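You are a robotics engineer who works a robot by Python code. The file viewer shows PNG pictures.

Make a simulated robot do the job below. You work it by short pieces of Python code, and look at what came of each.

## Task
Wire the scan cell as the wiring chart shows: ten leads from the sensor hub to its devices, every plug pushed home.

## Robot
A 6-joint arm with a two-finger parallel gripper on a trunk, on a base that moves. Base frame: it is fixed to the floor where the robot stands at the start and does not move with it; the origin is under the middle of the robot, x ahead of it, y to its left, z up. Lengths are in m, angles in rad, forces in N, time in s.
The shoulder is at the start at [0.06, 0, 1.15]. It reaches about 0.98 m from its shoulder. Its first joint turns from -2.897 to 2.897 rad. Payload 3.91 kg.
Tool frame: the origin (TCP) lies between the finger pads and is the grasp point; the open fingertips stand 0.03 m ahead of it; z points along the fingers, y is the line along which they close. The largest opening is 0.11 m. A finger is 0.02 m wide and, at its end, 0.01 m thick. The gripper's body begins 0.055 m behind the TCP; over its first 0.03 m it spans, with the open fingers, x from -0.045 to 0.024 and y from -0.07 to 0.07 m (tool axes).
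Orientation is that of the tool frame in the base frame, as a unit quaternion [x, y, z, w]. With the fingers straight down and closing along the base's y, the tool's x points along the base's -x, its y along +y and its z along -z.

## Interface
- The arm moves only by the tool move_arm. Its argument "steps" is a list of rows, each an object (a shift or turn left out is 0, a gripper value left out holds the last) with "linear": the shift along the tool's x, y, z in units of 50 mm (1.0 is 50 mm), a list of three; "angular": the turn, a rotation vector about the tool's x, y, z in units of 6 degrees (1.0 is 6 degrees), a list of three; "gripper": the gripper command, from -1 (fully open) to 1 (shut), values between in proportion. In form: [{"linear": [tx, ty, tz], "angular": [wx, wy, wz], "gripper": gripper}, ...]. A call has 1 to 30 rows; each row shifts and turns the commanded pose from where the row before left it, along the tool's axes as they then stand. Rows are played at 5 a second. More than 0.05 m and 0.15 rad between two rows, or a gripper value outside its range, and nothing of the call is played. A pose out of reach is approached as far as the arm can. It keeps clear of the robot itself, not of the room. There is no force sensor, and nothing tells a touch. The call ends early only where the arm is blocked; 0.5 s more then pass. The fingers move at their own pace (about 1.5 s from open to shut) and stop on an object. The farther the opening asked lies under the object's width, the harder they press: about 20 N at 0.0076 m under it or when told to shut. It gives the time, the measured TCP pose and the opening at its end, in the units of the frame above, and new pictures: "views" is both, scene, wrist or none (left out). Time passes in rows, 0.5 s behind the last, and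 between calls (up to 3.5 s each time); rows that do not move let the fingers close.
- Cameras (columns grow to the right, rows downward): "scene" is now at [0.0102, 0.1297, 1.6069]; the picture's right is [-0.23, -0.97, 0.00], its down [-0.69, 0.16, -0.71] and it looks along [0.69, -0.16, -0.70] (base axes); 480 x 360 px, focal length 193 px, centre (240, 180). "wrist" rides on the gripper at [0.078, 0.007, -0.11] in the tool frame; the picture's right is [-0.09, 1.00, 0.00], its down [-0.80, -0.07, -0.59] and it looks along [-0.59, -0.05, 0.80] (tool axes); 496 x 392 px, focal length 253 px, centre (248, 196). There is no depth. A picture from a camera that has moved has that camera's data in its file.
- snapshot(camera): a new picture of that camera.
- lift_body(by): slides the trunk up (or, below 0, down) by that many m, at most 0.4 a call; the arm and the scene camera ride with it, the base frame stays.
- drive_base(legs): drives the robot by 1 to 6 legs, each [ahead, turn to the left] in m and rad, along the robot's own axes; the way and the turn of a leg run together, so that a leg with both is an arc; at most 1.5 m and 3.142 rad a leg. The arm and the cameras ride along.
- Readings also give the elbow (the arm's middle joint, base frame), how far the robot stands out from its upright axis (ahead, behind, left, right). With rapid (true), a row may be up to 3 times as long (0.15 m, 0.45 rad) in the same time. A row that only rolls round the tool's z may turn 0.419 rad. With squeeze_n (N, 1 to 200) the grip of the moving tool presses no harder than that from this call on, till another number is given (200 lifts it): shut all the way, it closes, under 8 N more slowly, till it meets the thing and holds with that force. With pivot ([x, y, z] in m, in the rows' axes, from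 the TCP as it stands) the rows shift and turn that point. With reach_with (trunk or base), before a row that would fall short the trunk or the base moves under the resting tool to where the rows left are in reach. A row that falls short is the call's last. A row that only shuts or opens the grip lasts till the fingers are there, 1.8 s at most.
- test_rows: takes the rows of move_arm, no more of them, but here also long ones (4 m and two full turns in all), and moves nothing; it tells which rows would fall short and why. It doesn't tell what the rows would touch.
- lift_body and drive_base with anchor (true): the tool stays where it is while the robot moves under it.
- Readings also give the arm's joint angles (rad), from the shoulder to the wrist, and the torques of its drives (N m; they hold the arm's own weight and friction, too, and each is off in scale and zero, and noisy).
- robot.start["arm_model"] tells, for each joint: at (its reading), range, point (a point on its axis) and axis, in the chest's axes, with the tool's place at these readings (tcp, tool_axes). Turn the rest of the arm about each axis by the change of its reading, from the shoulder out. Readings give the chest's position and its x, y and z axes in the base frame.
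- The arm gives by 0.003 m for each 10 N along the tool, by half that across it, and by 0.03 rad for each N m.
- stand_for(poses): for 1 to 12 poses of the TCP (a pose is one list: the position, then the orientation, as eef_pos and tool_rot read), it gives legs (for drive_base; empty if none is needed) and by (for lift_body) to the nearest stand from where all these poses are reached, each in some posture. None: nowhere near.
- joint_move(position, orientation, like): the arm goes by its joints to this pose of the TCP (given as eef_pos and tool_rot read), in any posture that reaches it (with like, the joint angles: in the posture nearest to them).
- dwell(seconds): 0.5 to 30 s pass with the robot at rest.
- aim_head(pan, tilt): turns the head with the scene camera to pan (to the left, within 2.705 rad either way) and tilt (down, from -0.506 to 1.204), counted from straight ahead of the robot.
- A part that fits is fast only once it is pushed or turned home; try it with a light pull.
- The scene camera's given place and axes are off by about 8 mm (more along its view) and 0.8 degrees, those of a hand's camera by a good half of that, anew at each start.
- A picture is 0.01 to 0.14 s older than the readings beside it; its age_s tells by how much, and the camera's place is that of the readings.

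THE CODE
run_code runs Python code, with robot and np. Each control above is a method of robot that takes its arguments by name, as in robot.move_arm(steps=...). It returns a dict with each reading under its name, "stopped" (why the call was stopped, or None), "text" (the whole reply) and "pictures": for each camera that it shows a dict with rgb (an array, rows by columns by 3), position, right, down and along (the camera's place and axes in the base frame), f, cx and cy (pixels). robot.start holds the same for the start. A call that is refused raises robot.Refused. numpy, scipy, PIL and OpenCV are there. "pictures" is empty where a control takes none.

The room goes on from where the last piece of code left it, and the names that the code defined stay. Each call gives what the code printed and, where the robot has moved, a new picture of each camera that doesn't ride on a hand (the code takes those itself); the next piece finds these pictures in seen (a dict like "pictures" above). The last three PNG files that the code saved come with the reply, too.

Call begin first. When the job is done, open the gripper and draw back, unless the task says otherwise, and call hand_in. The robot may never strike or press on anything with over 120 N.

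Request:
begin()

```text
The code runs in /workdir/runs/start0.
time: 0.0
eef_pos: [0.3733, -0.1657, 1.22]
tool_rot: [0.001, 1.0, 0.0, -0.001]
finger_gap: 0.1098
joint angles: [0.487, -0.082, 0.0, 2.101, 0.0, 1.122, -0.487]
joint torques: [0.35, -9.14, 0.07, -8.39, 0.1, -0.06, 0.03]
elbow: [0.0657, 0.0006, 1.5535]
trunk travel left (down, up): [-0.575, 0.035]
robot x, y, heading: [-0.0026, -0.0043, -0.002]
stands out: [0.428, 0.26, 0.263, 0.263]
chest position: [-0.0003, -0.0007, 1.1494]
chest axes: [[1.0, 0.0, 0.0], [0.0, 1.0, 0.0], [0.0, 0.0, 1.0]]
head pan, tilt: [-0.23, 0.78]
at 0 s; pictures: scene
```

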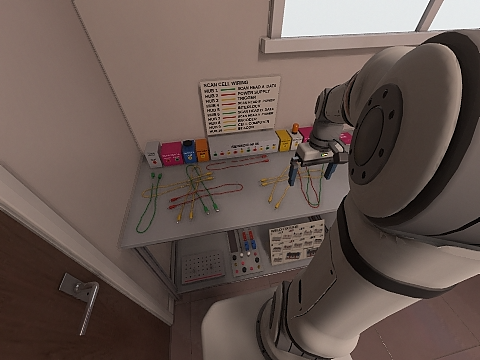

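```python
import pprint
from PIL import Image
for k,v in robot.start.items():
    if k not in('pictures',): print(k, v)
def save(p,name,s=2):
    im=Image.fromarray(p['rgb']); im=im.resize((im.width*s,im.height*s),Image.LANCZOS); im.save(name)
p=robot.start['pictures']
print({k:{a:b for a,b in v.items() if a!='rgb'} for k,v in p.items()})
r=robot.snapshot(camera='wrist')
save(r['pictures']['wrist'],'w.png',2)
save(p['scene'],'s.png',3)
print(r['text'])
```

```text
stopped None
text time: 0.0
eef_pos: [0.3733, -0.1657, 1.22]
tool_rot: [0.001, 1.0, 0.0, -0.001]
finger_gap: 0.1098
joint angles: [0.487, -0.082, 0.0, 2.101, 0.0, 1.122, -0.487]
joint torques: [0.35, -9.14, 0.07, -8.39, 0.1, -0.06, 0.03]
elbow: [0.0657, 0.0006, 1.5535]
trunk travel left (down, up): [-0.575, 0.035]
robot x, y, heading: [-0.0026, -0.0043, -0.002]
stands out: [0.428, 0.26, 0.263, 0.263]
chest position: [-0.0003, -0.0007, 1.1494]
chest axes: [[1.0, 0.0, 0.0], [0.0, 1.0, 0.0], [0.0, 0.0, 1.0]]
head pan, tilt: [-0.23, 0.78]
time 0.0
eef_pos [0.3733, -0.1657, 1.22]
tool_rot [0.001, 1.0, 0.0, -0.001]
finger_gap 0.1098
joint angles [0.487, -0.082, 0.0, 2.101, 0.0, 1.122, -0.487]
joint torques [0.35, -9.14, 0.07, -8.39, 0.1, -0.06, 0.03]
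elbow [0.0657, 0.0006, 1.5535]
trunk travel left (down, up) [-0.575, 0.035]
robot x, y, heading [-0.0026, -0.0043, -0.002]
stands out [0.428, 0.26, 0.263, 0.263]
chest position [-0.0003, -0.0007, 1.1494]
chest axes [[1.0, 0.0, 0.0], [0.0, 1.0, 0.0], [0.0, 0.0, 1.0]]
head pan, tilt [-0.23, 0.78]
arm_model {'at': [0.48695, -0.08168, 0.0, 2.10068, -0.00035, 1.12277, -0.48712], 'range': [[-2.86234, 2.86234], [-1.46608, 2.05949], [0.0, 0.0], [0.03491, 2.56563], [-2.86234, 2.86234], [-2.00713, 2.00713], [-3.00197, 3.00197]], 'point': [[0.06, 0.0, -0.1598], [0.06, 0.0, 0.0002], [0.0513, 0.0046, 0.1198], [0.0644, -0.0024, 0.4019], [0.1732, -0.06, 0.3847], [0.3736, -0.1661, 0.2756], [0.3736, -0.1661, 0.2056]], 'axis': [[0.0, 0.0, -1.0], [0.4679, 0.8838, 0.0], [0.0, 0.0, 0.0], [0.4679, 0.8838, 0.0], [0.7965, -0.4217, -0.4333], [0.4678, 0.8838, -0.0003], [-0.0002, -0.0002, -1.0]], 'slides': [False, False, False, False, False, False, False], 'tcp': [0.3736, -0.1661, 0.0706], 'tool_axes': [[-1.0, -0.0003, 0.0002], [-0.0003, 1.0, -0.0002], [-0.0002, -0.0002, -1.0]]}
{'scene': {'position': array([0.0102, 0.1297, 1.6069]), 'right': array([-0.2287, -0.9735,  0.    ]), 'down': array([-0.6853,  0.161 , -0.7103]), 'along': array([ 0.6914, -0.1624, -0.7039]), 'f': 192.9, 'cx': 240.0, 'cy': 180.0, 'age_s': 0.092}, 'wrist': {'position': array([ 0.2956, -0.1583,  1.3307]), 'right': array([ 8.730e-02,  9.962e-01, -4.000e-04]), 'down': array([ 0.8004, -0.07  ,  0.5954]), 'along': array([ 0.5931, -0.0523, -0.8035]), 'f': 253.3, 'cx': 248.0, 'cy': 196.0, 'age_s': 0.099}}
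taken
at 0 s; pictures: w.png, s.png
```

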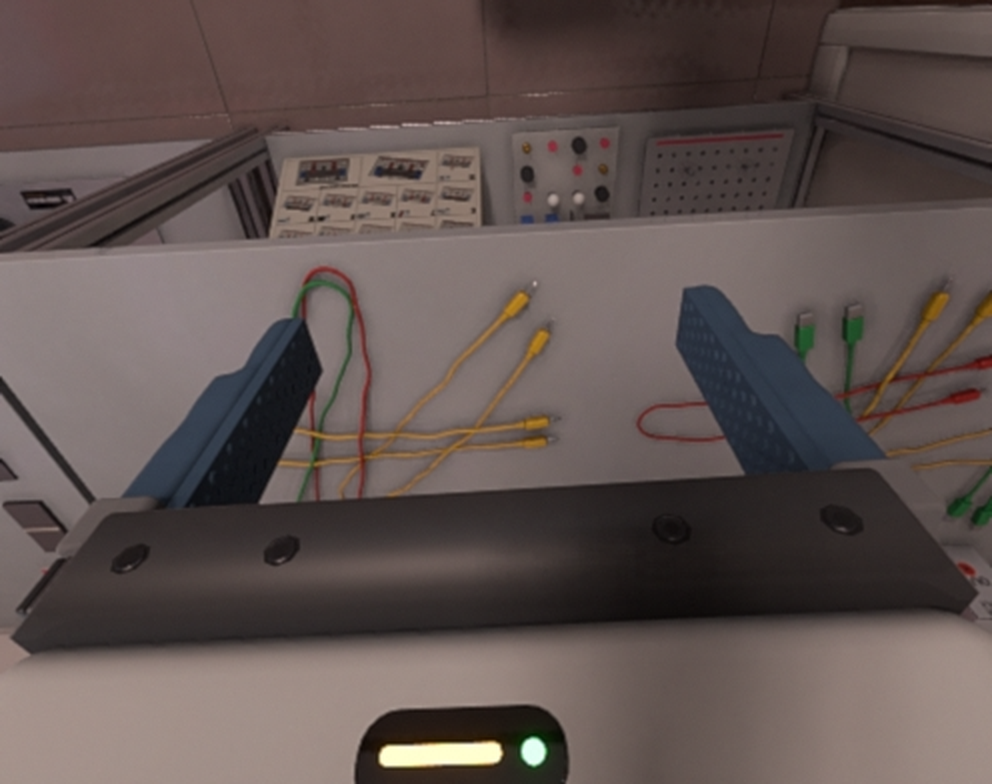

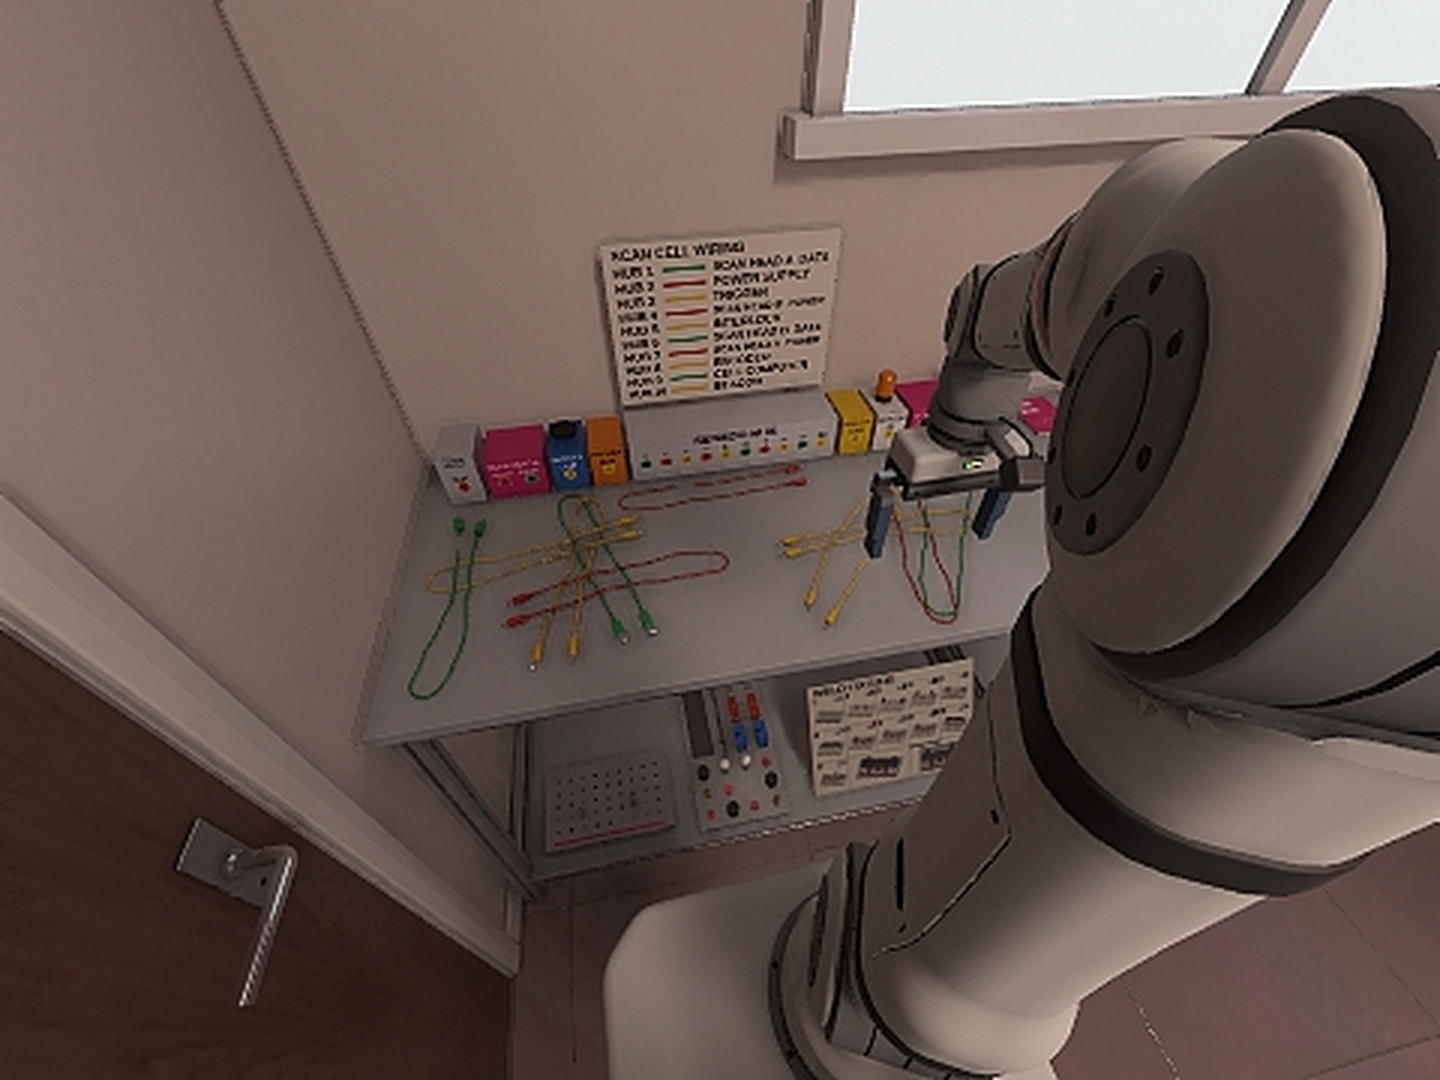

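```python
import os
print(os.getcwd())
from scipy.spatial.transform import Rotation as Rot
import cv2
np.set_printoptions(precision=4,suppress=True,linewidth=150)
def save(p,name,s=2,crop=None,rot=False,gain=1.0):
    a=p['rgb'] if isinstance(p,dict) else p
    if crop: a=a[crop[1]:crop[3],crop[0]:crop[2]]
    a=np.clip(a.astype(float)*gain,0,255).astype(np.uint8)
    if rot: a=a[::-1,::-1]
    im=Image.fromarray(np.ascontiguousarray(a)); im=im.resize((int(im.width*s),int(im.height*s)),Image.BICUBIC); im.save(name)
def ray(p,u,v):
    d=np.array(p['along'])+np.array(p['right'])*(u-p['cx'])/p['f']+np.array(p['down'])*(v-p['cy'])/p['f']
    return np.array(p['position']),d/np.linalg.norm(d)
def hit(p,u,v,z,ax=2):
    o,d=ray(p,u,v); return o+d*(z-o[ax])/d[ax]
def proj(p,X):
    d=np.asarray(X)-np.array(p['position']); z=d@np.array(p['along'])
    return np.stack([p['cx']+p['f']*(d@np.array(p['right']))/z,p['cy']+p['f']*(d@np.array(p['down']))/z],-1)
def tri(obs):
    A=np.zeros((3,3));b=np.zeros(3)
    for p,u,v in obs:
        o,d=ray(p,u,v);M=np.eye(3)-np.outer(d,d);A+=M;b+=M@o
    X=np.linalg.solve(A,b)
    return X,[np.round(proj(p,X)-[u,v],1) for p,u,v in obs]
S0=robot.start['pictures']['scene'];W0=robot.start['pictures']['wrist']
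# green usb plugs
print(tri([(S0,651/3,622/3),(W0,805/2,335/2)]))
print(tri([(S0,618/3,630/3),(W0,852/2,327/2)]))
print(tri([(S0,832/3,615/3),(W0,517/2,303/2)]))
print(tri([(S0,812/3,597/3),(W0,539/2,342/2)]))
```

```text
/workdir/runs/start0
(array([0.5567, 0.1102, 0.9101]), [array([-0.5, -1.4]), array([-0.8, -3.4])])
(array([0.5599, 0.1604, 0.8993]), [array([-0.4, -1.1]), array([-0.7, -2.7])])
(array([ 0.5041, -0.1591,  0.9083]), [array([-0.5, -0.6]), array([-0.9, -1.7])])
(array([ 0.544 , -0.1407,  0.9112]), [array([-0.5, -0.9]), array([-0.9, -2.3])])
at 0 s; pictures: none, as the robot has not moved
```

```python
ST={'r':robot.start}
def upd(r):
    if 'eef_pos' in r and r['eef_pos'] is not None: ST['r']=r
    return r
def cur():
    r=ST['r']; return np.array(r['eef_pos'],float),Rot.from_quat(r['tool_rot'])
def toolR(yaw=0,tilt=0,roll=0):
    # yaw: heading of the plug direction (tool -x), tilt: fingers lean forward (deg)
    R0=Rot.from_matrix(np.array([[-1,0,0],[0,1,0],[0,0,-1]]).T)
    return Rot.from_euler('z',yaw,degrees=True)*Rot.from_euler('x',roll,degrees=True)*Rot.from_euler('y',-tilt,degrees=True)*R0
def mkrows(p0,R0,wps,step=0.04,astep=0.12,grip=None):
    rows=[]
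    for p1,R1 in wps:
        p1=np.array(p1,float)
        rv=(R0.inv()*R1).as_rotvec()
        n=max(1,int(np.ceil(max(np.linalg.norm(p1-p0)/step,np.linalg.norm(rv)/astep)-1e-9)))
        for i in range(n):
            Ri=R0*Rot.from_rotvec(rv*i/n)
            row={'linear':[float(x) for x in Ri.inv().apply((p1-p0)/n)/0.05],'angular':[float(x) for x in np.degrees(rv/n)/6]}
            if grip is not None: row['gripper']=float(grip)
            rows.append(row)
        p0,R0=p1,R1
    return rows
def play(rows,views=None,**kw):
    r=None
    for i in range(0,len(rows),30):
        last=i+30>=len(rows)
        k=dict(kw)
        if last and views: k['views']=views
        r=upd(robot.move_arm(steps=rows[i:i+30],**k))
        if r['stopped']:
            print('STOPPED',r['stopped']);break
    return r
def goto(p,R=None,step=0.04,astep=0.12,grip=None,views=None,**kw):
    p0,R0=cur()
    if R is None: R=R0
    return play(mkrows(p0,R0,[(p,R)],step,astep,grip),views,**kw)
def snap(c='wrist'):
    r=robot.snapshot(camera=c); p=r['pictures'][c]; p=dict(p); p['tcp'],p['R']=cur(); return p
def status():
    r=ST['r']; p,R=cur(); print('t',r['time'],'pos',p,'z',R.apply([0,0,1]),'-x',R.apply([-1,0,0]),'gap',r['finger_gap'],'q',r['joint angles'])
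print(toolR(0,40).apply([0,0,1]))
p0,R0=cur()
rows=mkrows(p0,R0,[([0.55,-0.1,1.15],toolR(0,40))])
print(robot.test_rows(steps=rows)['text'])
r=play(rows); print(r['text'])
W1=snap(); save(W1,'w.png',2,rot=True)
```

```text
[ 0.6428  0.     -0.766 ]
every row is in reach
time: 2.0
eef_pos: [0.551, -0.0994, 1.1488]
tool_rot: [0.0, 0.939, 0.0, 0.343]
finger_gap: 0.1098
joint angles: [0.269, 0.119, 0.0, 2.243, 1.056, 0.197, -1.253]
joint torques: [0.18, -13.92, 0.27, -7.45, 0.27, -0.24, 0.01]
elbow: [0.1412, -0.0235, 1.5436]
joints allow a turn about the tool's z of: [4.189, -1.745]
trunk travel left (down, up): [-0.575, 0.035]
robot x, y, heading: [-0.0026, -0.0043, -0.002]
stands out: [0.578, 0.26, 0.263, 0.263]
chest position: [-0.0001, -0.0007, 1.1494]
chest axes: [[1.0, 0.0, -0.0002], [0.0, 1.0, 0.0], [0.0002, 0.0, 1.0]]
head pan, tilt: [-0.23, 0.78]
at 2 s; pictures: scene, w.png
```

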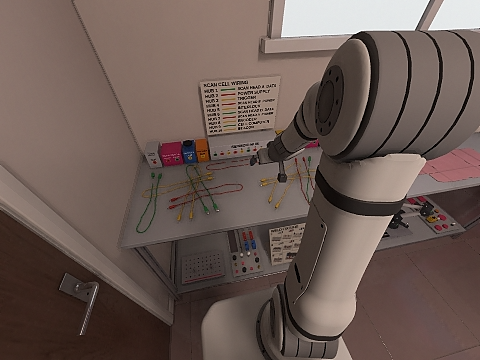

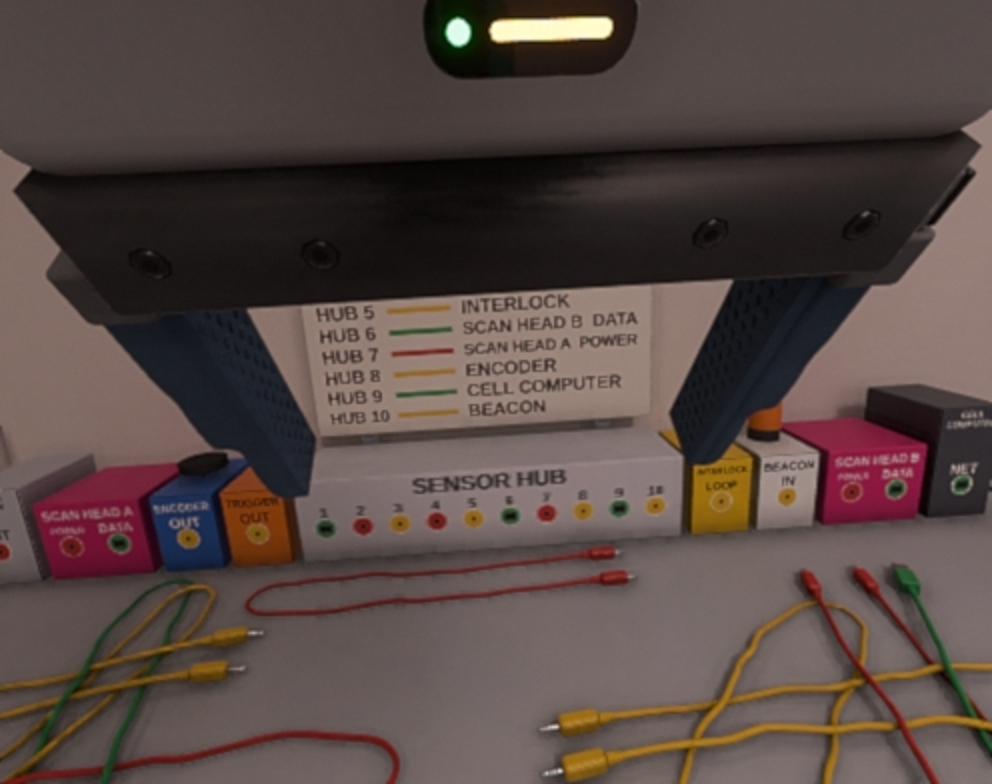

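```python
r=goto([0.58,-0.1,1.27],toolR(0,45)); status()
W2=snap(); save(W2,'w.png',2,rot=True)
r=goto([0.58,0.22,1.12],toolR(0,30)); status()
W3=snap(); save(W3,'w2.png',2,rot=True)
r=goto([0.58,-0.42,1.12],toolR(0,30)); status()
W4=snap(); save(W4,'w3.png',2,rot=True)
```

```text
t 3.3 pos [ 0.5783 -0.0997  1.2719] z [ 0.7061  0.0003 -0.7081] -x [ 0.7081 -0.0045  0.7061] gap 0.1098 q [0.262, 0.007, 0.0, 2.03, 0.51, 0.386, -0.661]
t 5.5 pos [0.5796 0.2198 1.1183] z [ 0.5019 -0.0048 -0.8649] -x [0.8649 0.0054 0.5019] gap 0.1098 q [-0.487, 0.34, 0.0, 1.957, -0.595, 0.443, 0.976]
t 9.2 pos [ 0.5807 -0.4224  1.1182] z [ 0.4969  0.0063 -0.8678] -x [0.8678 0.0004 0.4969] gap 0.1098 q [0.791, 0.611, 0.0, 1.508, 0.569, 0.728, -1.166]
at 9 s; pictures: scene, w.png, w2.png, w3.png
```

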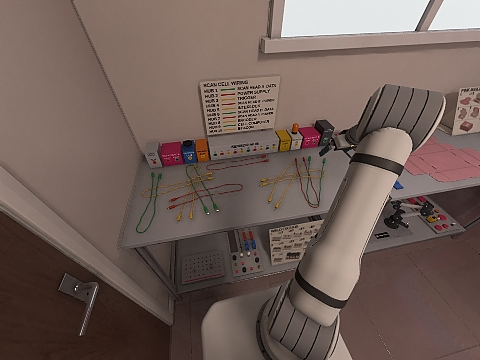

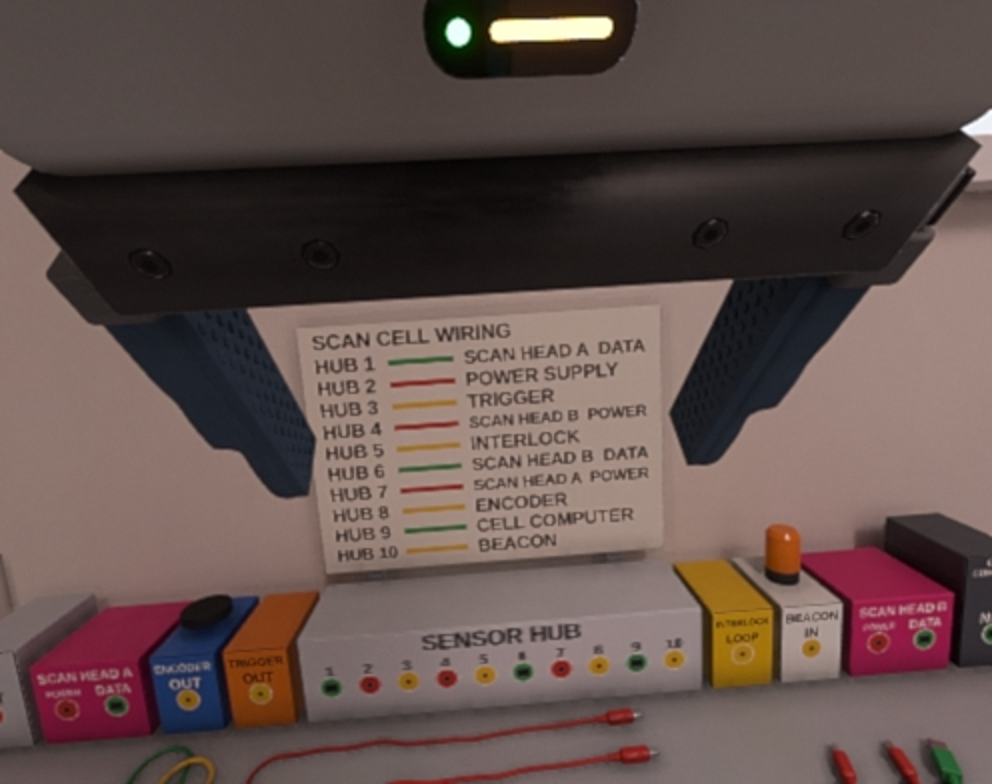

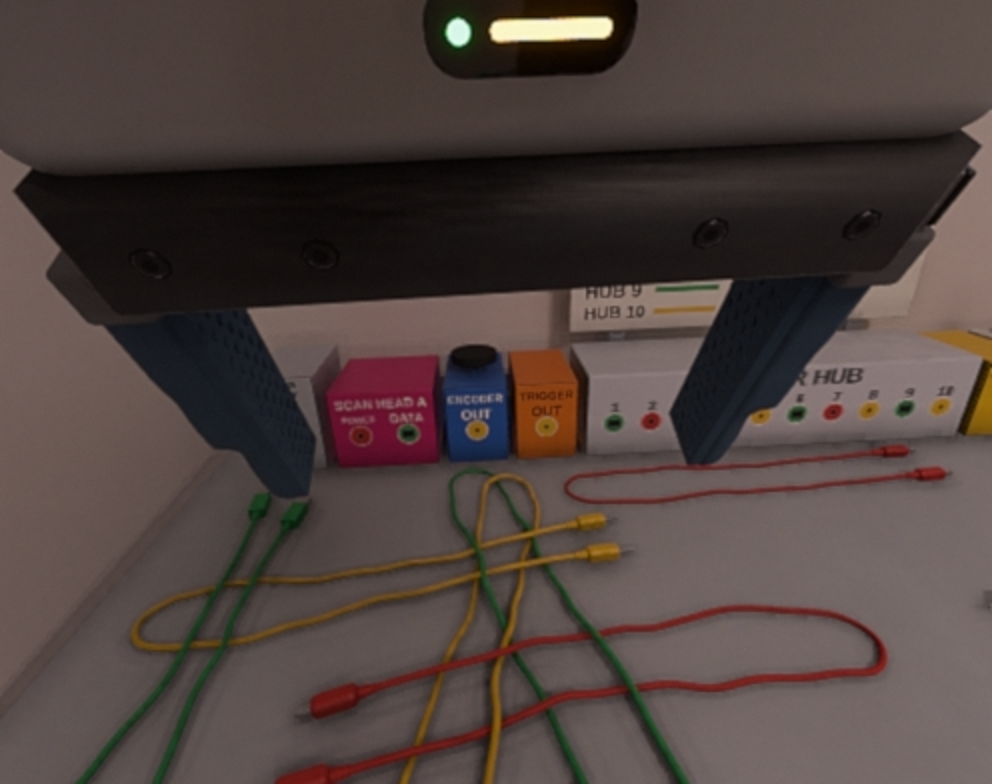

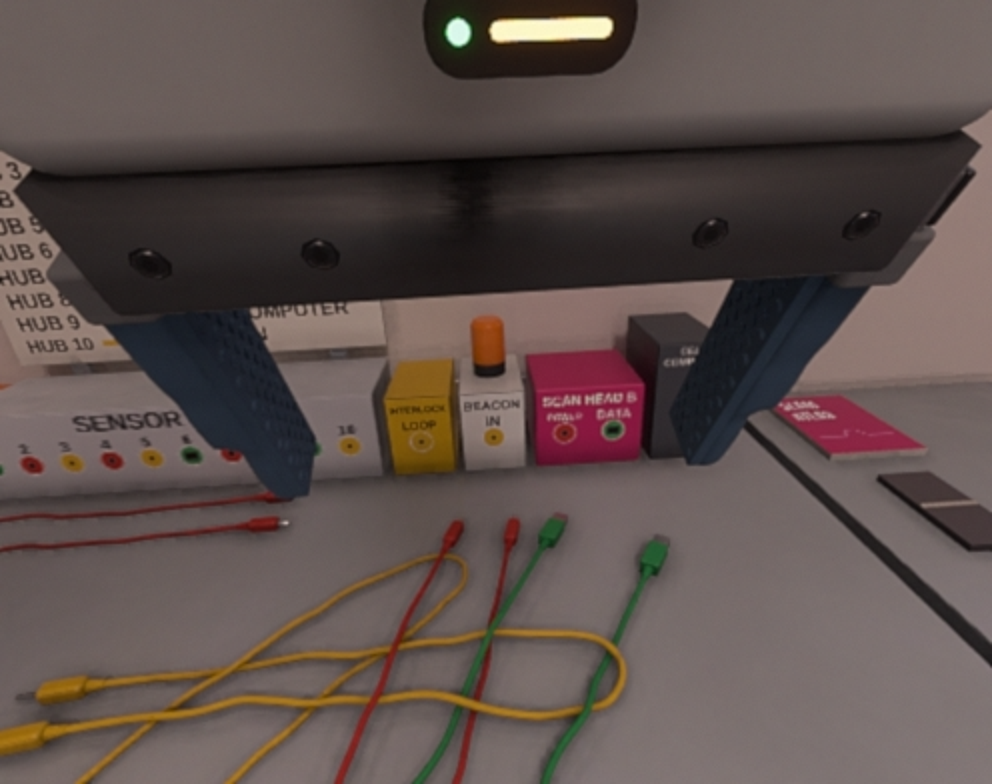

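```python
V=[W1,W2,W3,W4]
T=[]
for y in (-0.40,-0.2,0.0,0.18,0.33):
    goto([0.58,y,1.10],toolR(0,-5)); status()
    T.append(snap())
def gmask():
    m=np.zeros((392,496),np.uint8)
    # in unrotated px
    pts=np.array([[0,392],[0,300],[20,255],[60,240],[100,185],[135,155],[158,155],[165,185],[138,245],[370,232],[333,175],[337,138],[362,138],[400,165],[450,222],[496,270],[496,392]])
    cv2.fillPoly(m,[pts],255); return m
GM=gmask()
def ortho(ps,z=0.903,x0=0.35,x1=0.9,y0=-0.6,y1=0.6,res=0.001,mask=None):
    if mask is None: mask=GM
    xs=np.arange(x1,x0,-res); ys=np.arange(y1,y0,-res)
    X=np.stack(list(np.meshgrid(xs,ys,indexing='ij'))+[np.full((len(xs),len(ys)),z)],-1)
    out=np.zeros(X.shape,np.uint8); best=np.full(X.shape[:2],1e9)
    for p in ps:
        uv=proj(p,X).astype(np.float32); d=X-np.array(p['position']); zz=d@np.array(p['along'])
        H,W=p['rgb'].shape[:2]
        im=cv2.remap(p['rgb'],uv[...,0]-.5,uv[...,1]-.5,cv2.INTER_CUBIC)
        ok=(zz>0.02)&(uv[...,0]>1)&(uv[...,0]<W-1)&(uv[...,1]>1)&(uv[...,1]<H-1)
        if W==496: ok&=cv2.remap(mask,uv[...,0],uv[...,1],cv2.INTER_NEAREST)==0
        dist=np.linalg.norm(d,axis=-1); sel=ok&(dist<best)
        out[sel]=im[sel];best[sel]=dist[sel]
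    return out,(x1,y1,res)
def grid(o,gain=1.4,sp=0.1):
    im,(x1,y1,res)=o; im=np.clip(im*gain,0,255).astype(np.uint8).copy()
    H,W=im.shape[:2]
    for x in np.arange(np.floor(x1/sp)*sp,x1-H*res,-sp):
        r=int(round((x1-x)/res)); cv2.line(im,(0,r),(12,r),(255,255,255),1); cv2.putText(im,'%.2f'%x,(14,r+4),0,0.4,(255,255,255),1)
        for y in np.arange(np.floor(y1/sp)*sp,y1-W*res,-sp):
            c=int(round((y1-y)/res)); cv2.drawMarker(im,(c,r),(255,255,255),cv2.MARKER_CROSS,5,1)
    for y in np.arange(np.floor(y1/sp)*sp,y1-W*res,-sp):
        c=int(round((y1-y)/res)); cv2.putText(im,'%.2f'%y,(c-16,H-4),0,0.4,(255,255,255),1)
    return im
save(grid(ortho(T,res=0.0008)),'o.png',1)
save(T[1],'w.png',2,rot=True); save(T[4],'w2.png',2,rot=True)
```

```text
t 10.8 pos [ 0.5801 -0.398   1.1009] z [-0.0879 -0.004  -0.9961] -x [ 0.9961 -0.0002 -0.0879] gap 0.1098 q [0.637, 0.791, 0.0, 1.154, -0.056, 1.265, -0.62]
t 12.3 pos [ 0.581  -0.2019  1.0992] z [-0.0839 -0.004  -0.9965] -x [ 0.9965 -0.0002 -0.0839] gap 0.1098 q [0.358, 0.55, 0.0, 1.588, -0.037, 1.08, -0.34]
t 14.0 pos [0.58   0.0011 1.1019] z [-0.0879  0.0041 -0.9961] -x [ 0.9961 -0.0018 -0.0879] gap 0.1098 q [0.0, 0.469, 0.0, 1.717, 0.007, 1.042, -0.005]
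t 15.4 pos [0.5799 0.1807 1.1012] z [-0.0879  0.0039 -0.9961] -x [ 0.9961  0.0022 -0.0879] gap 0.1098 q [-0.323, 0.536, 0.0, 1.611, 0.035, 1.079, 0.304]
t 16.6 pos [0.5803 0.3282 1.098 ] z [-0.0899 -0.0042 -0.9959] -x [ 0.9959  0.0038 -0.0899] gap 0.1098 q [-0.55, 0.691, 0.0, 1.342, 0.047, 1.187, 0.531]
at 17 s; pictures: scene, o.png, w.png, w2.png
```

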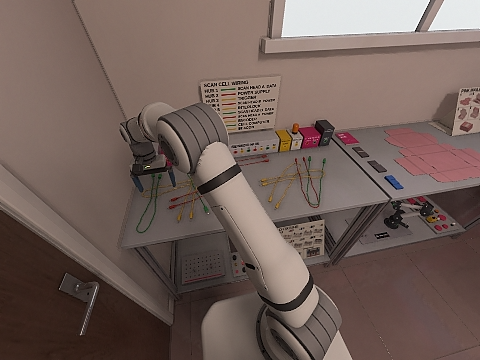

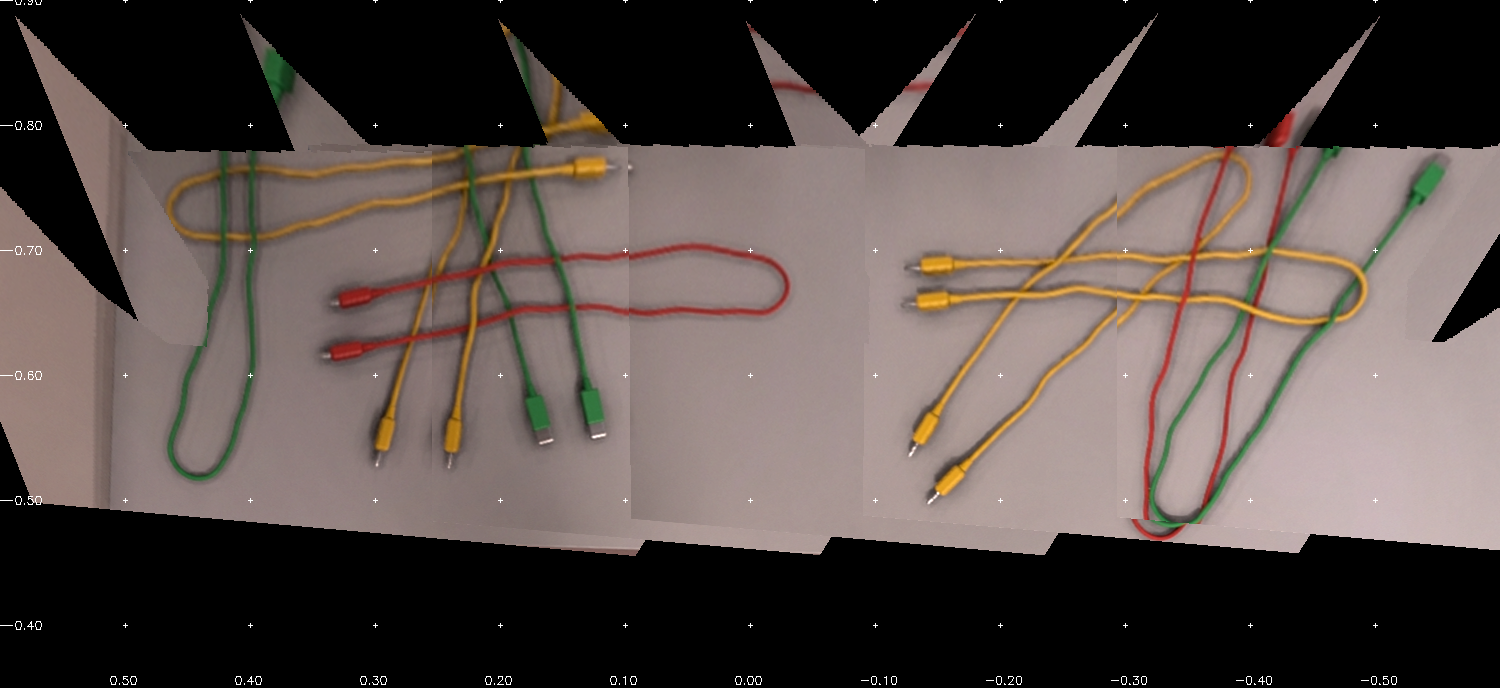

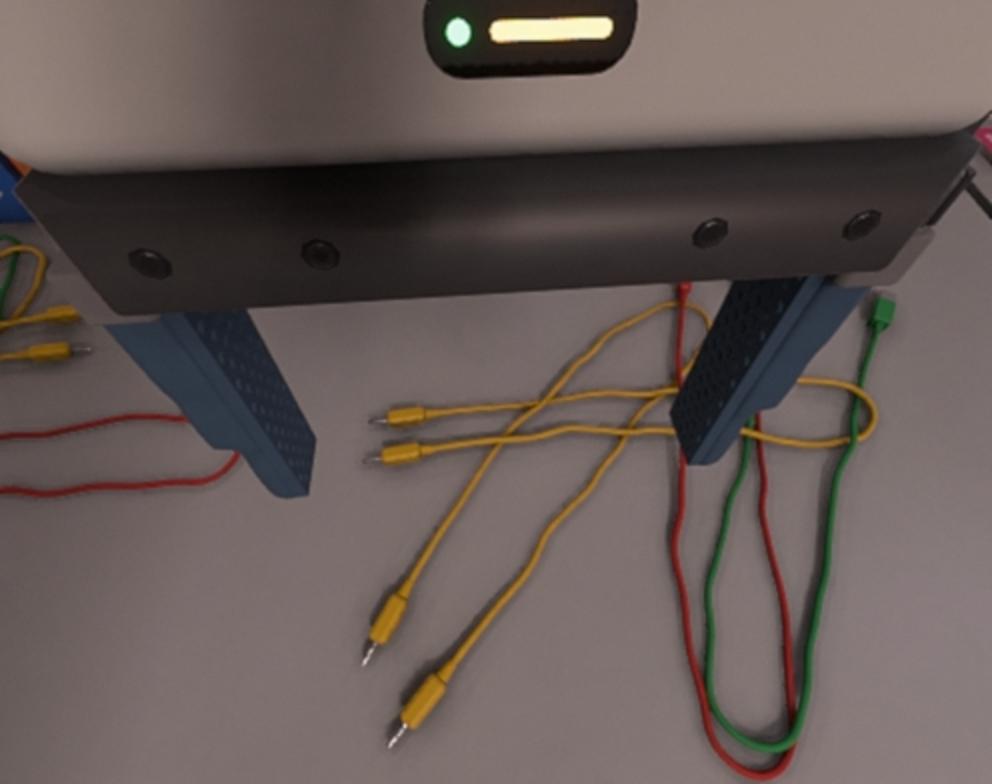

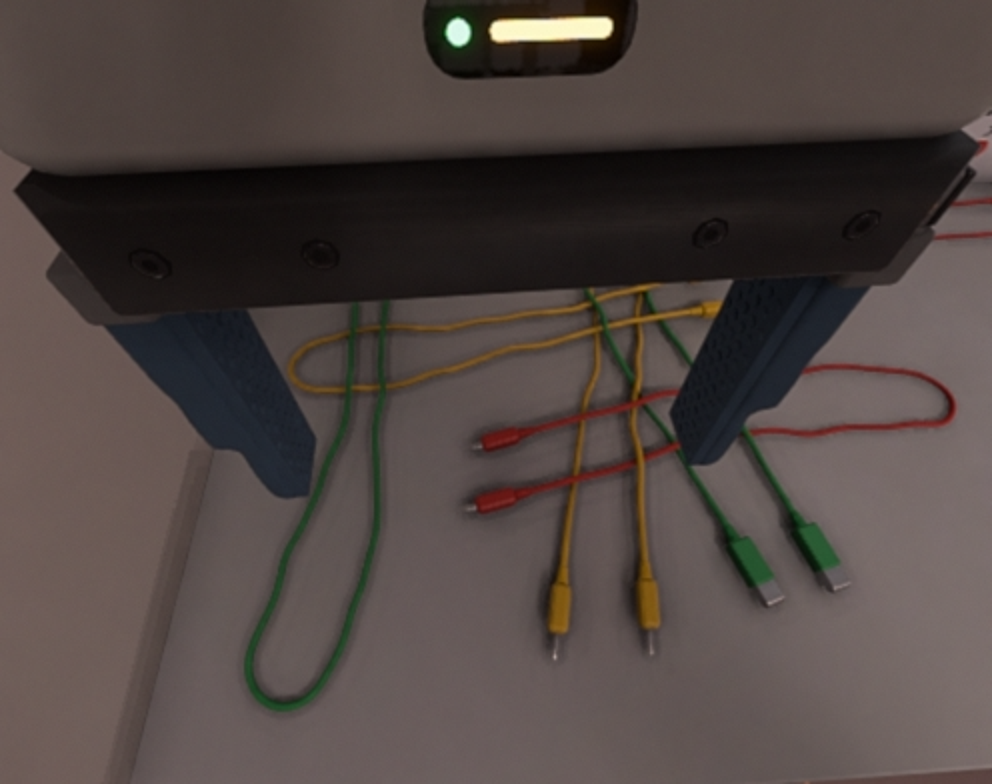

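```python
def un(u,v,s=2): return 496-u/s,392-v/s   # from rotated+scaled picture to px
def o_(p,u,v,s=2): return (p,)+un(u,v,s)
print('H1',tri([o_(W1,325,528),o_(W2,331,687),o_(W3,614,422)]))
print('H10',tri([o_(W1,655,505),o_(W2,674,659),o_(W3,940,406),o_(W4,349,446)]))
print('Apow',tri([o_(W1,72,547),o_(W2,67,709),o_(W3,361,436)]))
print('Bdata',tri([o_(W1,895,488),o_(W2,924,638),o_(W4,613,429)]))
print('net',tri([o_(W1,961,484),o_(W2,990,634)]))
AM=robot.start['arm_model']
q0=np.array(AM['at']);PT=np.array(AM['point']);AX=np.array(AM['axis']);RNG=np.array(AM['range'])
TA=np.array(AM['tool_axes']).T; TC=np.array(AM['tcp'])
def fk(q,allp=False):
    R=np.eye(3);t=np.zeros(3);pts=[];axs=[]
    for i in range(7):
        pts.append(R@PT[i]+t);axs.append(R@AX[i])
        if i==2: continue
        a=AX[i]/np.linalg.norm(AX[i]); th=q[i]-q0[i]
        K=np.array([[0,-a[2],a[1]],[a[2],0,-a[0]],[-a[1],a[0],0]])
        Ri=np.eye(3)+np.sin(th)*K+(1-np.cos(th))*K@K
        t=R@(PT[i]-Ri@PT[i])+t;R=R@Ri
    if allp: return R@TC+t,R@TA,np.array(pts),np.array(axs)
    return R@TC+t,R@TA
def chest(r=None):
    r=r or ST['r']; return np.array(r['chest position']),np.array(r['chest axes']).T
IDX=[0,1,3,4,5,6]
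def ik(p,R,qi,ch=None,it=60):
    c,Rc=ch if ch is not None else chest()
    p=Rc.T@(np.array(p)-c);Rm=Rc.T@R.as_matrix();q=np.array(qi,float)
    for k in range(it):
        t,Rt,pts,axs=fk(q,True)
        e=np.r_[p-t,0.3*Rot.from_matrix(Rm@Rt.T).as_rotvec()]
        if np.linalg.norm(e)<1e-5: break
        J=np.array([np.r_[np.cross(axs[i],t-pts[i]),0.3*axs[i]] for i in IDX]).T
        dq=np.linalg.solve(J.T@J+1e-5*np.eye(6),J.T@e); m=np.abs(dq).max()
        if m>0.3:dq*=0.3/m
        q[IDX]+=dq; q=np.clip(q,RNG[:,0],RNG[:,1])
    return q,np.linalg.norm(e)
c,Rc=chest(); t,Rt=fk(ST['r']['joint angles']); print(Rc@t+c,cur()[0])
for dx in (0,0.1):
  for dz in (0,-0.15,-0.3):
    for tilt in (0,25):
        out=[]
        for y in (0.45,0,-0.3,-0.58):
            q,e=ik([0.87,y,0.96],toolR(0,tilt),[-y,0.8,0,1.2,0,1,y],ch=(np.array([dx,0,1.149+dz]),np.eye(3)))
            out.append('%s e%.3f'%(np.round(q[[1,3,4,5]],2),e))
        print(dx,dz,tilt,out)
```

```text
H1 (array([0.9306, 0.0737, 0.9236]), [array([-0.3,  0.4]), array([ 0.3, -0.2]), array([ 0. , -0.2])])
H10 (array([ 0.9228, -0.2874,  0.9211]), [array([-0.4, -0.1]), array([0.3, 0.2]), array([0.1, 0.1]), array([ 0.1, -0.2])])
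Apow (array([0.9403, 0.3442, 0.922 ]), [array([-0.1,  0.8]), array([-0. , -0.5]), array([ 0.1, -0.3])])
Bdata (array([ 0.9178, -0.561 ,  0.9194]), [array([-0.7, -0.3]), array([0.6, 0.7]), array([ 0.2, -0.2])])
net (array([ 0.902 , -0.6202,  0.9268]), [array([-0., -0.]), array([-0.,  0.])])
[0.5805 0.3289 1.0983] [0.5803 0.3282 1.098 ]
0 0 0 ['[ 1.54  0.03 -0.    1.56] e0.153', '[ 1.53  0.03 -0.    1.57] e0.038', '[ 1.54  0.03 -0.    1.57] e0.091', '[1.53 0.03 0.   1.56] e0.222']
0 0 25 ['[ 1.56  0.03 -0.21  1.18] e0.080', '[ 1.13  0.92 -0.    0.65] e0.000', '[1.56 0.03 0.17 1.15] e0.011', '[1.56 0.03 0.22 1.21] e0.156']
0 -0.15 0 ['[ 1.38  0.03 -0.    1.72] e0.168', '[ 1.35  0.03 -0.    1.75] e0.055', '[ 1.36  0.03 -0.    1.74] e0.107', '[1.39 0.03 0.   1.7 ] e0.235']
0 -0.15 25 ['[ 1.38  0.03 -0.2   1.35] e0.092', '[ 0.98  0.81 -0.    0.92] e0.000', '[1.37 0.03 0.16 1.33] e0.025', '[1.4  0.03 0.22 1.37] e0.168']
0 -0.3 0 ['[ 1.23  0.03 -0.    1.87] e0.205', '[ 1.18  0.03 -0.    1.92] e0.097', '[ 1.2   0.03 -0.    1.9 ] e0.147', '[1.25 0.03 0.   1.84] e0.270']
0 -0.3 25 ['[ 1.22  0.03 -0.19  1.51] e0.130', '[ 1.16  0.03 -0.    1.51] e0.010', '[1.19 0.03 0.15 1.51] e0.065', '[1.25 0.03 0.21 1.52] e0.204']
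0.1 0 0 ['[ 1.54  0.03 -0.    1.57] e0.068', '[ 1.06  1.01 -0.    1.07] e0.000', '[ 1.37  0.37 -0.    1.4 ] e0.000', '[1.54 0.03 0.   1.56] e0.144']
0.1 0 25 ['[ 1.37  0.42 -0.3   1.01] e0.000', '[ 0.88  1.46 -0.    0.36] e0.000', '[1.04 1.13 0.33 0.61] e0.000', '[1.56 0.03 0.27 1.23] e0.080']
0.1 -0.15 0 ['[ 1.36  0.03 -0.    1.74] e0.084', '[ 0.92  0.88 -0.    1.34] e0.000', '[ 1.34  0.03 -0.    1.76] e0.016', '[1.38 0.03 0.   1.72] e0.158']
0.1 -0.15 25 ['[ 1.37  0.03 -0.25  1.39] e0.011', '[ 0.68  1.39 -0.    0.64] e0.000', '[0.87 1.03 0.24 0.86] e0.000', '[1.38 0.03 0.26 1.4 ] e0.092']
0.1 -0.3 0 ['[ 1.19  0.03 -0.    1.91] e0.125', '[ 0.98  0.35 -0.    1.81] e0.004', '[ 1.16  0.03 -0.    1.94] e0.061', '[1.22 0.03 0.   1.87] e0.196']
0.1 -0.3 25 ['[ 1.19  0.03 -0.23  1.56] e0.052', '[ 0.58  1.13 -0.    0.99] e0.000', '[0.85 0.66 0.2  1.24] e0.000', '[1.22 0.03 0.25 1.56] e0.130']
at 17 s; pictures: none, as the robot has not moved
```

```python
goto([0.55,-0.35,1.12],toolR(0,0)); status()
r=upd(robot.aim_head(pan=0.0,tilt=1.15)); S1=r['pictures']['scene']; save(S1,'s.png',3,gain=1.5)
W5=snap(); save(W5,'w.png',2,rot=True)
for z in (0.88,0.89):
    print([hit(S0,u,v,z) for u,v in [(120,247),(320,212)]], [hit(W0,u/2,v/2,z) for u,v in [(0,255),(500,225),(990,197)]])
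print(tri([(S0,178,296),(W0,812/2,98/2)]))
```

```text
t 20.5 pos [ 0.5462 -0.3506  1.119 ] z [ 0.006  0.002 -1.   ] -x [ 1.    -0.     0.006] gap 0.1098 q [0.625, 0.588, 0.0, 1.461, 0.005, 1.089, -0.627]
[array([0.4657, 0.5114, 0.88  ]), array([ 0.4373, -0.3475,  0.88  ])] [array([ 0.4317, -0.6299,  0.88  ]), array([ 0.4443, -0.1679,  0.88  ]), array([0.4571, 0.2544, 0.88  ])]
[array([0.4594, 0.5061, 0.89  ]), array([ 0.4315, -0.3409,  0.89  ])] [array([ 0.4287, -0.6194,  0.89  ]), array([ 0.441 , -0.1677,  0.89  ]), array([0.4535, 0.2453, 0.89  ])]
(array([0.4694, 0.4495, 0.1715]), [array([-0.9, -1.7]), array([-1.1, -3. ])])
at 22 s; pictures: scene, s.png, w.png
```

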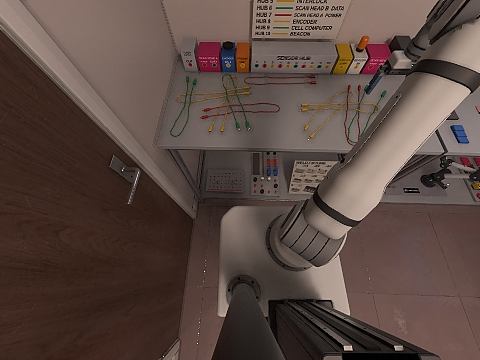

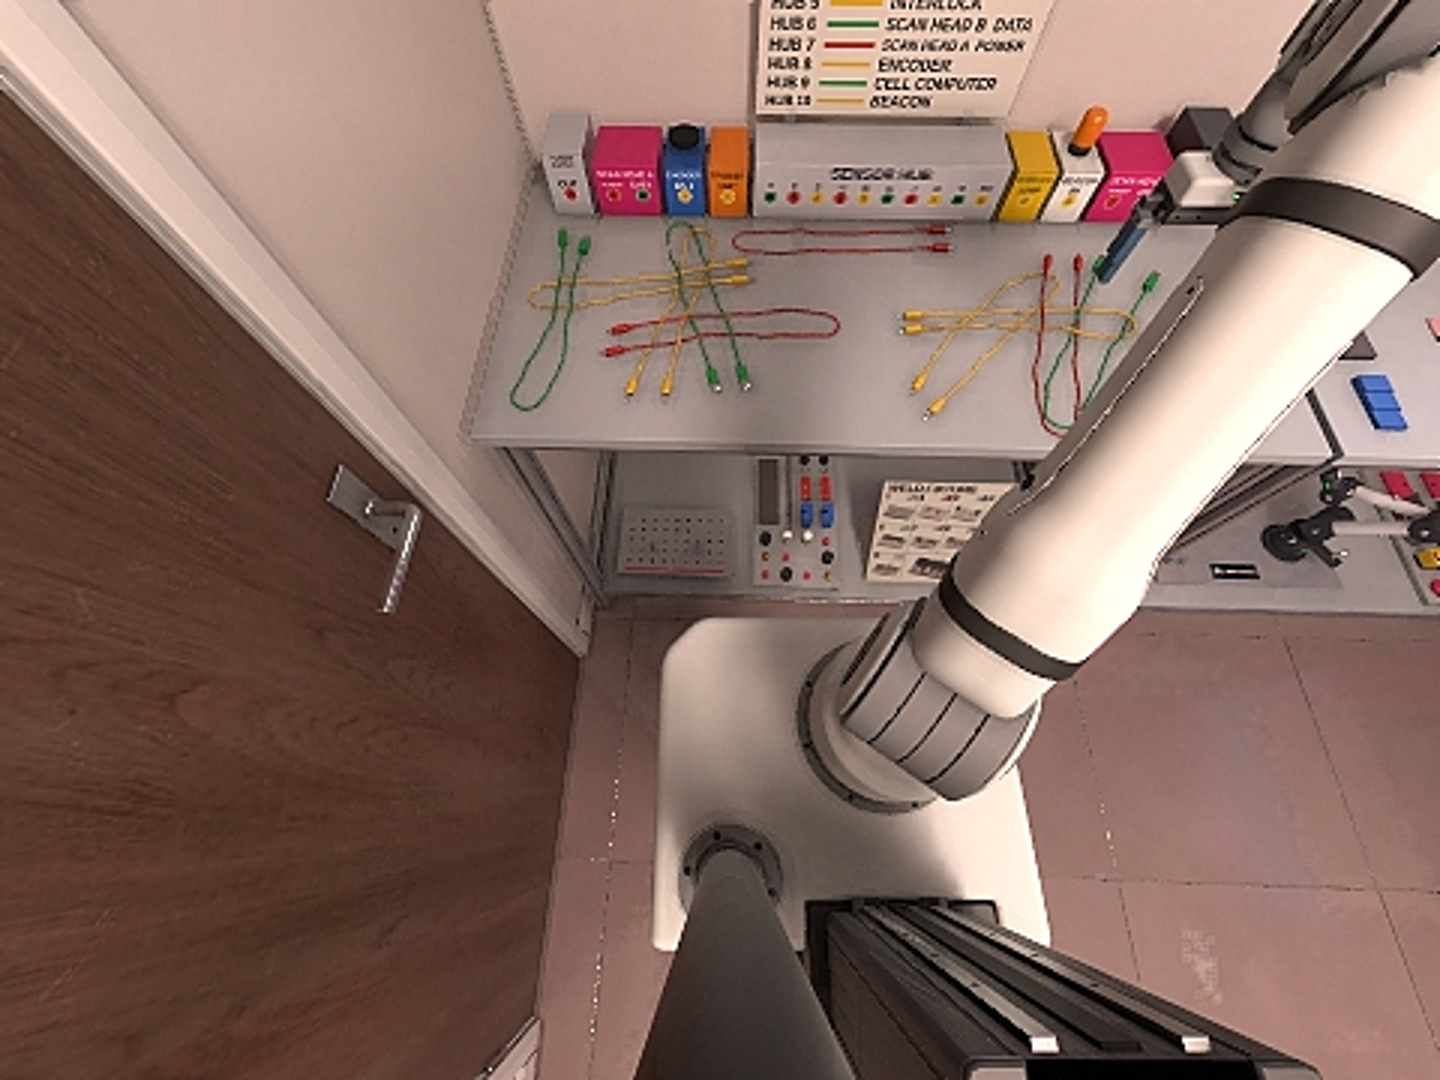

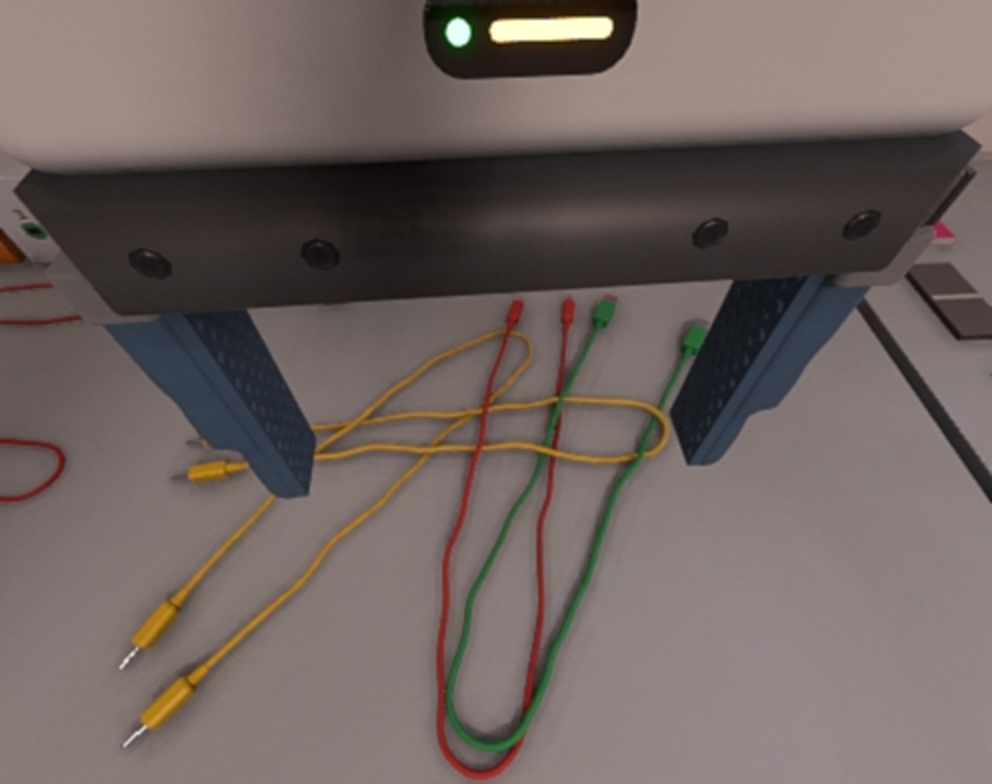

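```python
goto([0.36,-0.25,1.2],toolR(0,0)); status()
r=upd(robot.drive_base(legs=[[0,0.8],[0.07,0],[0,-0.824]])); print(r['text'])
r=upd(robot.drive_base(legs=[[0.09,0]])); print(r['text'])
```

```text
t 23.4 pos [ 0.3604 -0.248   1.2026] z [ 0.002 -0.    -1.   ] -x [ 1.    -0.002  0.002] gap 0.1098 q [0.691, 0.019, 0.0, 2.044, 0.002, 1.079, -0.689]
time: 29.3
eef_pos: [0.4071, -0.1972, 1.2025]
tool_rot: [0.006, 1.0, 0.0, -0.001]
finger_gap: 0.1098
joint angles: [0.691, 0.023, 0.0, 2.04, 0.0, 1.082, -0.689]
joint torques: [0.16, -11.79, 0.18, -7.96, 0.09, -0.09, 0.01]
elbow: [0.1445, 0.0247, 1.5513]
trunk travel left (down, up): [-0.575, 0.035]
robot x, y, heading: [0.0497, 0.0567, -0.014]
stands out: [0.418, 0.26, 0.263, 0.319]
chest position: [0.049, 0.0554, 1.15]
chest axes: [[0.9999, -0.0108, 0.0001], [0.0108, 0.9999, 0.0003], [-0.0001, -0.0003, 1.0]]
head pan, tilt: [0.002, 1.15]
time: 30.8
eef_pos: [0.4967, -0.2019, 1.2029]
tool_rot: [0.008, 1.0, 0.001, -0.002]
finger_gap: 0.1098
joint angles: [0.691, 0.023, 0.0, 2.04, 0.0, 1.082, -0.689]
joint torques: [0.06, -11.81, 0.32, -8.37, 0.05, -0.03, 0.12]
elbow: [0.2343, 0.0218, 1.5511]
trunk travel left (down, up): [-0.575, 0.035]
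robot x, y, heading: [0.1375, 0.0554, -0.021]
stands out: [0.419, 0.26, 0.263, 0.319]
chest position: [0.1388, 0.0524, 1.1493]
chest axes: [[0.9999, -0.0169, -0.0008], [0.0169, 0.9999, 0.0], [0.0008, 0.0, 1.0]]
head pan, tilt: [0.002, 1.148]
at 31 s; pictures: scene
```

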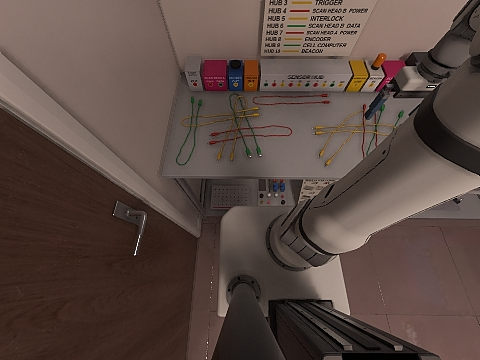

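```python
r=upd(robot.lift_body(by=-0.08)); status()
goto([0.7,0.0,1.08],toolR(0,20)); status()
C=[]
goto([0.84,0.03,0.99],toolR(0,25)); status()
C.append(snap()); save(C[-1],'w.png',2,rot=True)
goto([0.85,0.05,0.965],toolR(0,40)); status()
C.append(snap()); save(C[-1],'w2.png',5,rot=True,crop=(150,100,350,240),gain=1.4)
r=upd(robot.aim_head(pan=-0.15,tilt=0.85))
```

```text
t 32.3 pos [ 0.4956 -0.202   1.1235] z [-0.002  0.002 -1.   ] -x [ 0.9999 -0.016  -0.002 ] gap 0.1098 q [0.691, 0.021, 0.0, 2.039, 0.0, 1.084, -0.689]
t 34.4 pos [ 0.6999 -0.0005  1.0788] z [ 0.3389 -0.001  -0.9408] -x [ 0.9408 -0.0059  0.3389] gap 0.1098 q [0.103, 0.188, 0.0, 2.002, 0.072, 0.611, -0.166]
t 35.8 pos [0.8409 0.0306 0.9899] z [ 0.4255  0.0024 -0.905 ] -x [0.905  0.0015 0.4255] gap 0.1098 q [0.023, 0.572, 0.0, 1.7, 0.04, 0.431, -0.073]
t 36.7 pos [0.8508 0.0498 0.9664] z [ 0.6426 -0.0012 -0.7662] -x [0.7662 0.0026 0.6426] gap 0.1098 q [-0.014, 0.585, 0.0, 1.861, 0.044, -0.005, -0.049]
at 38 s; pictures: scene, w.png, w2.png
```

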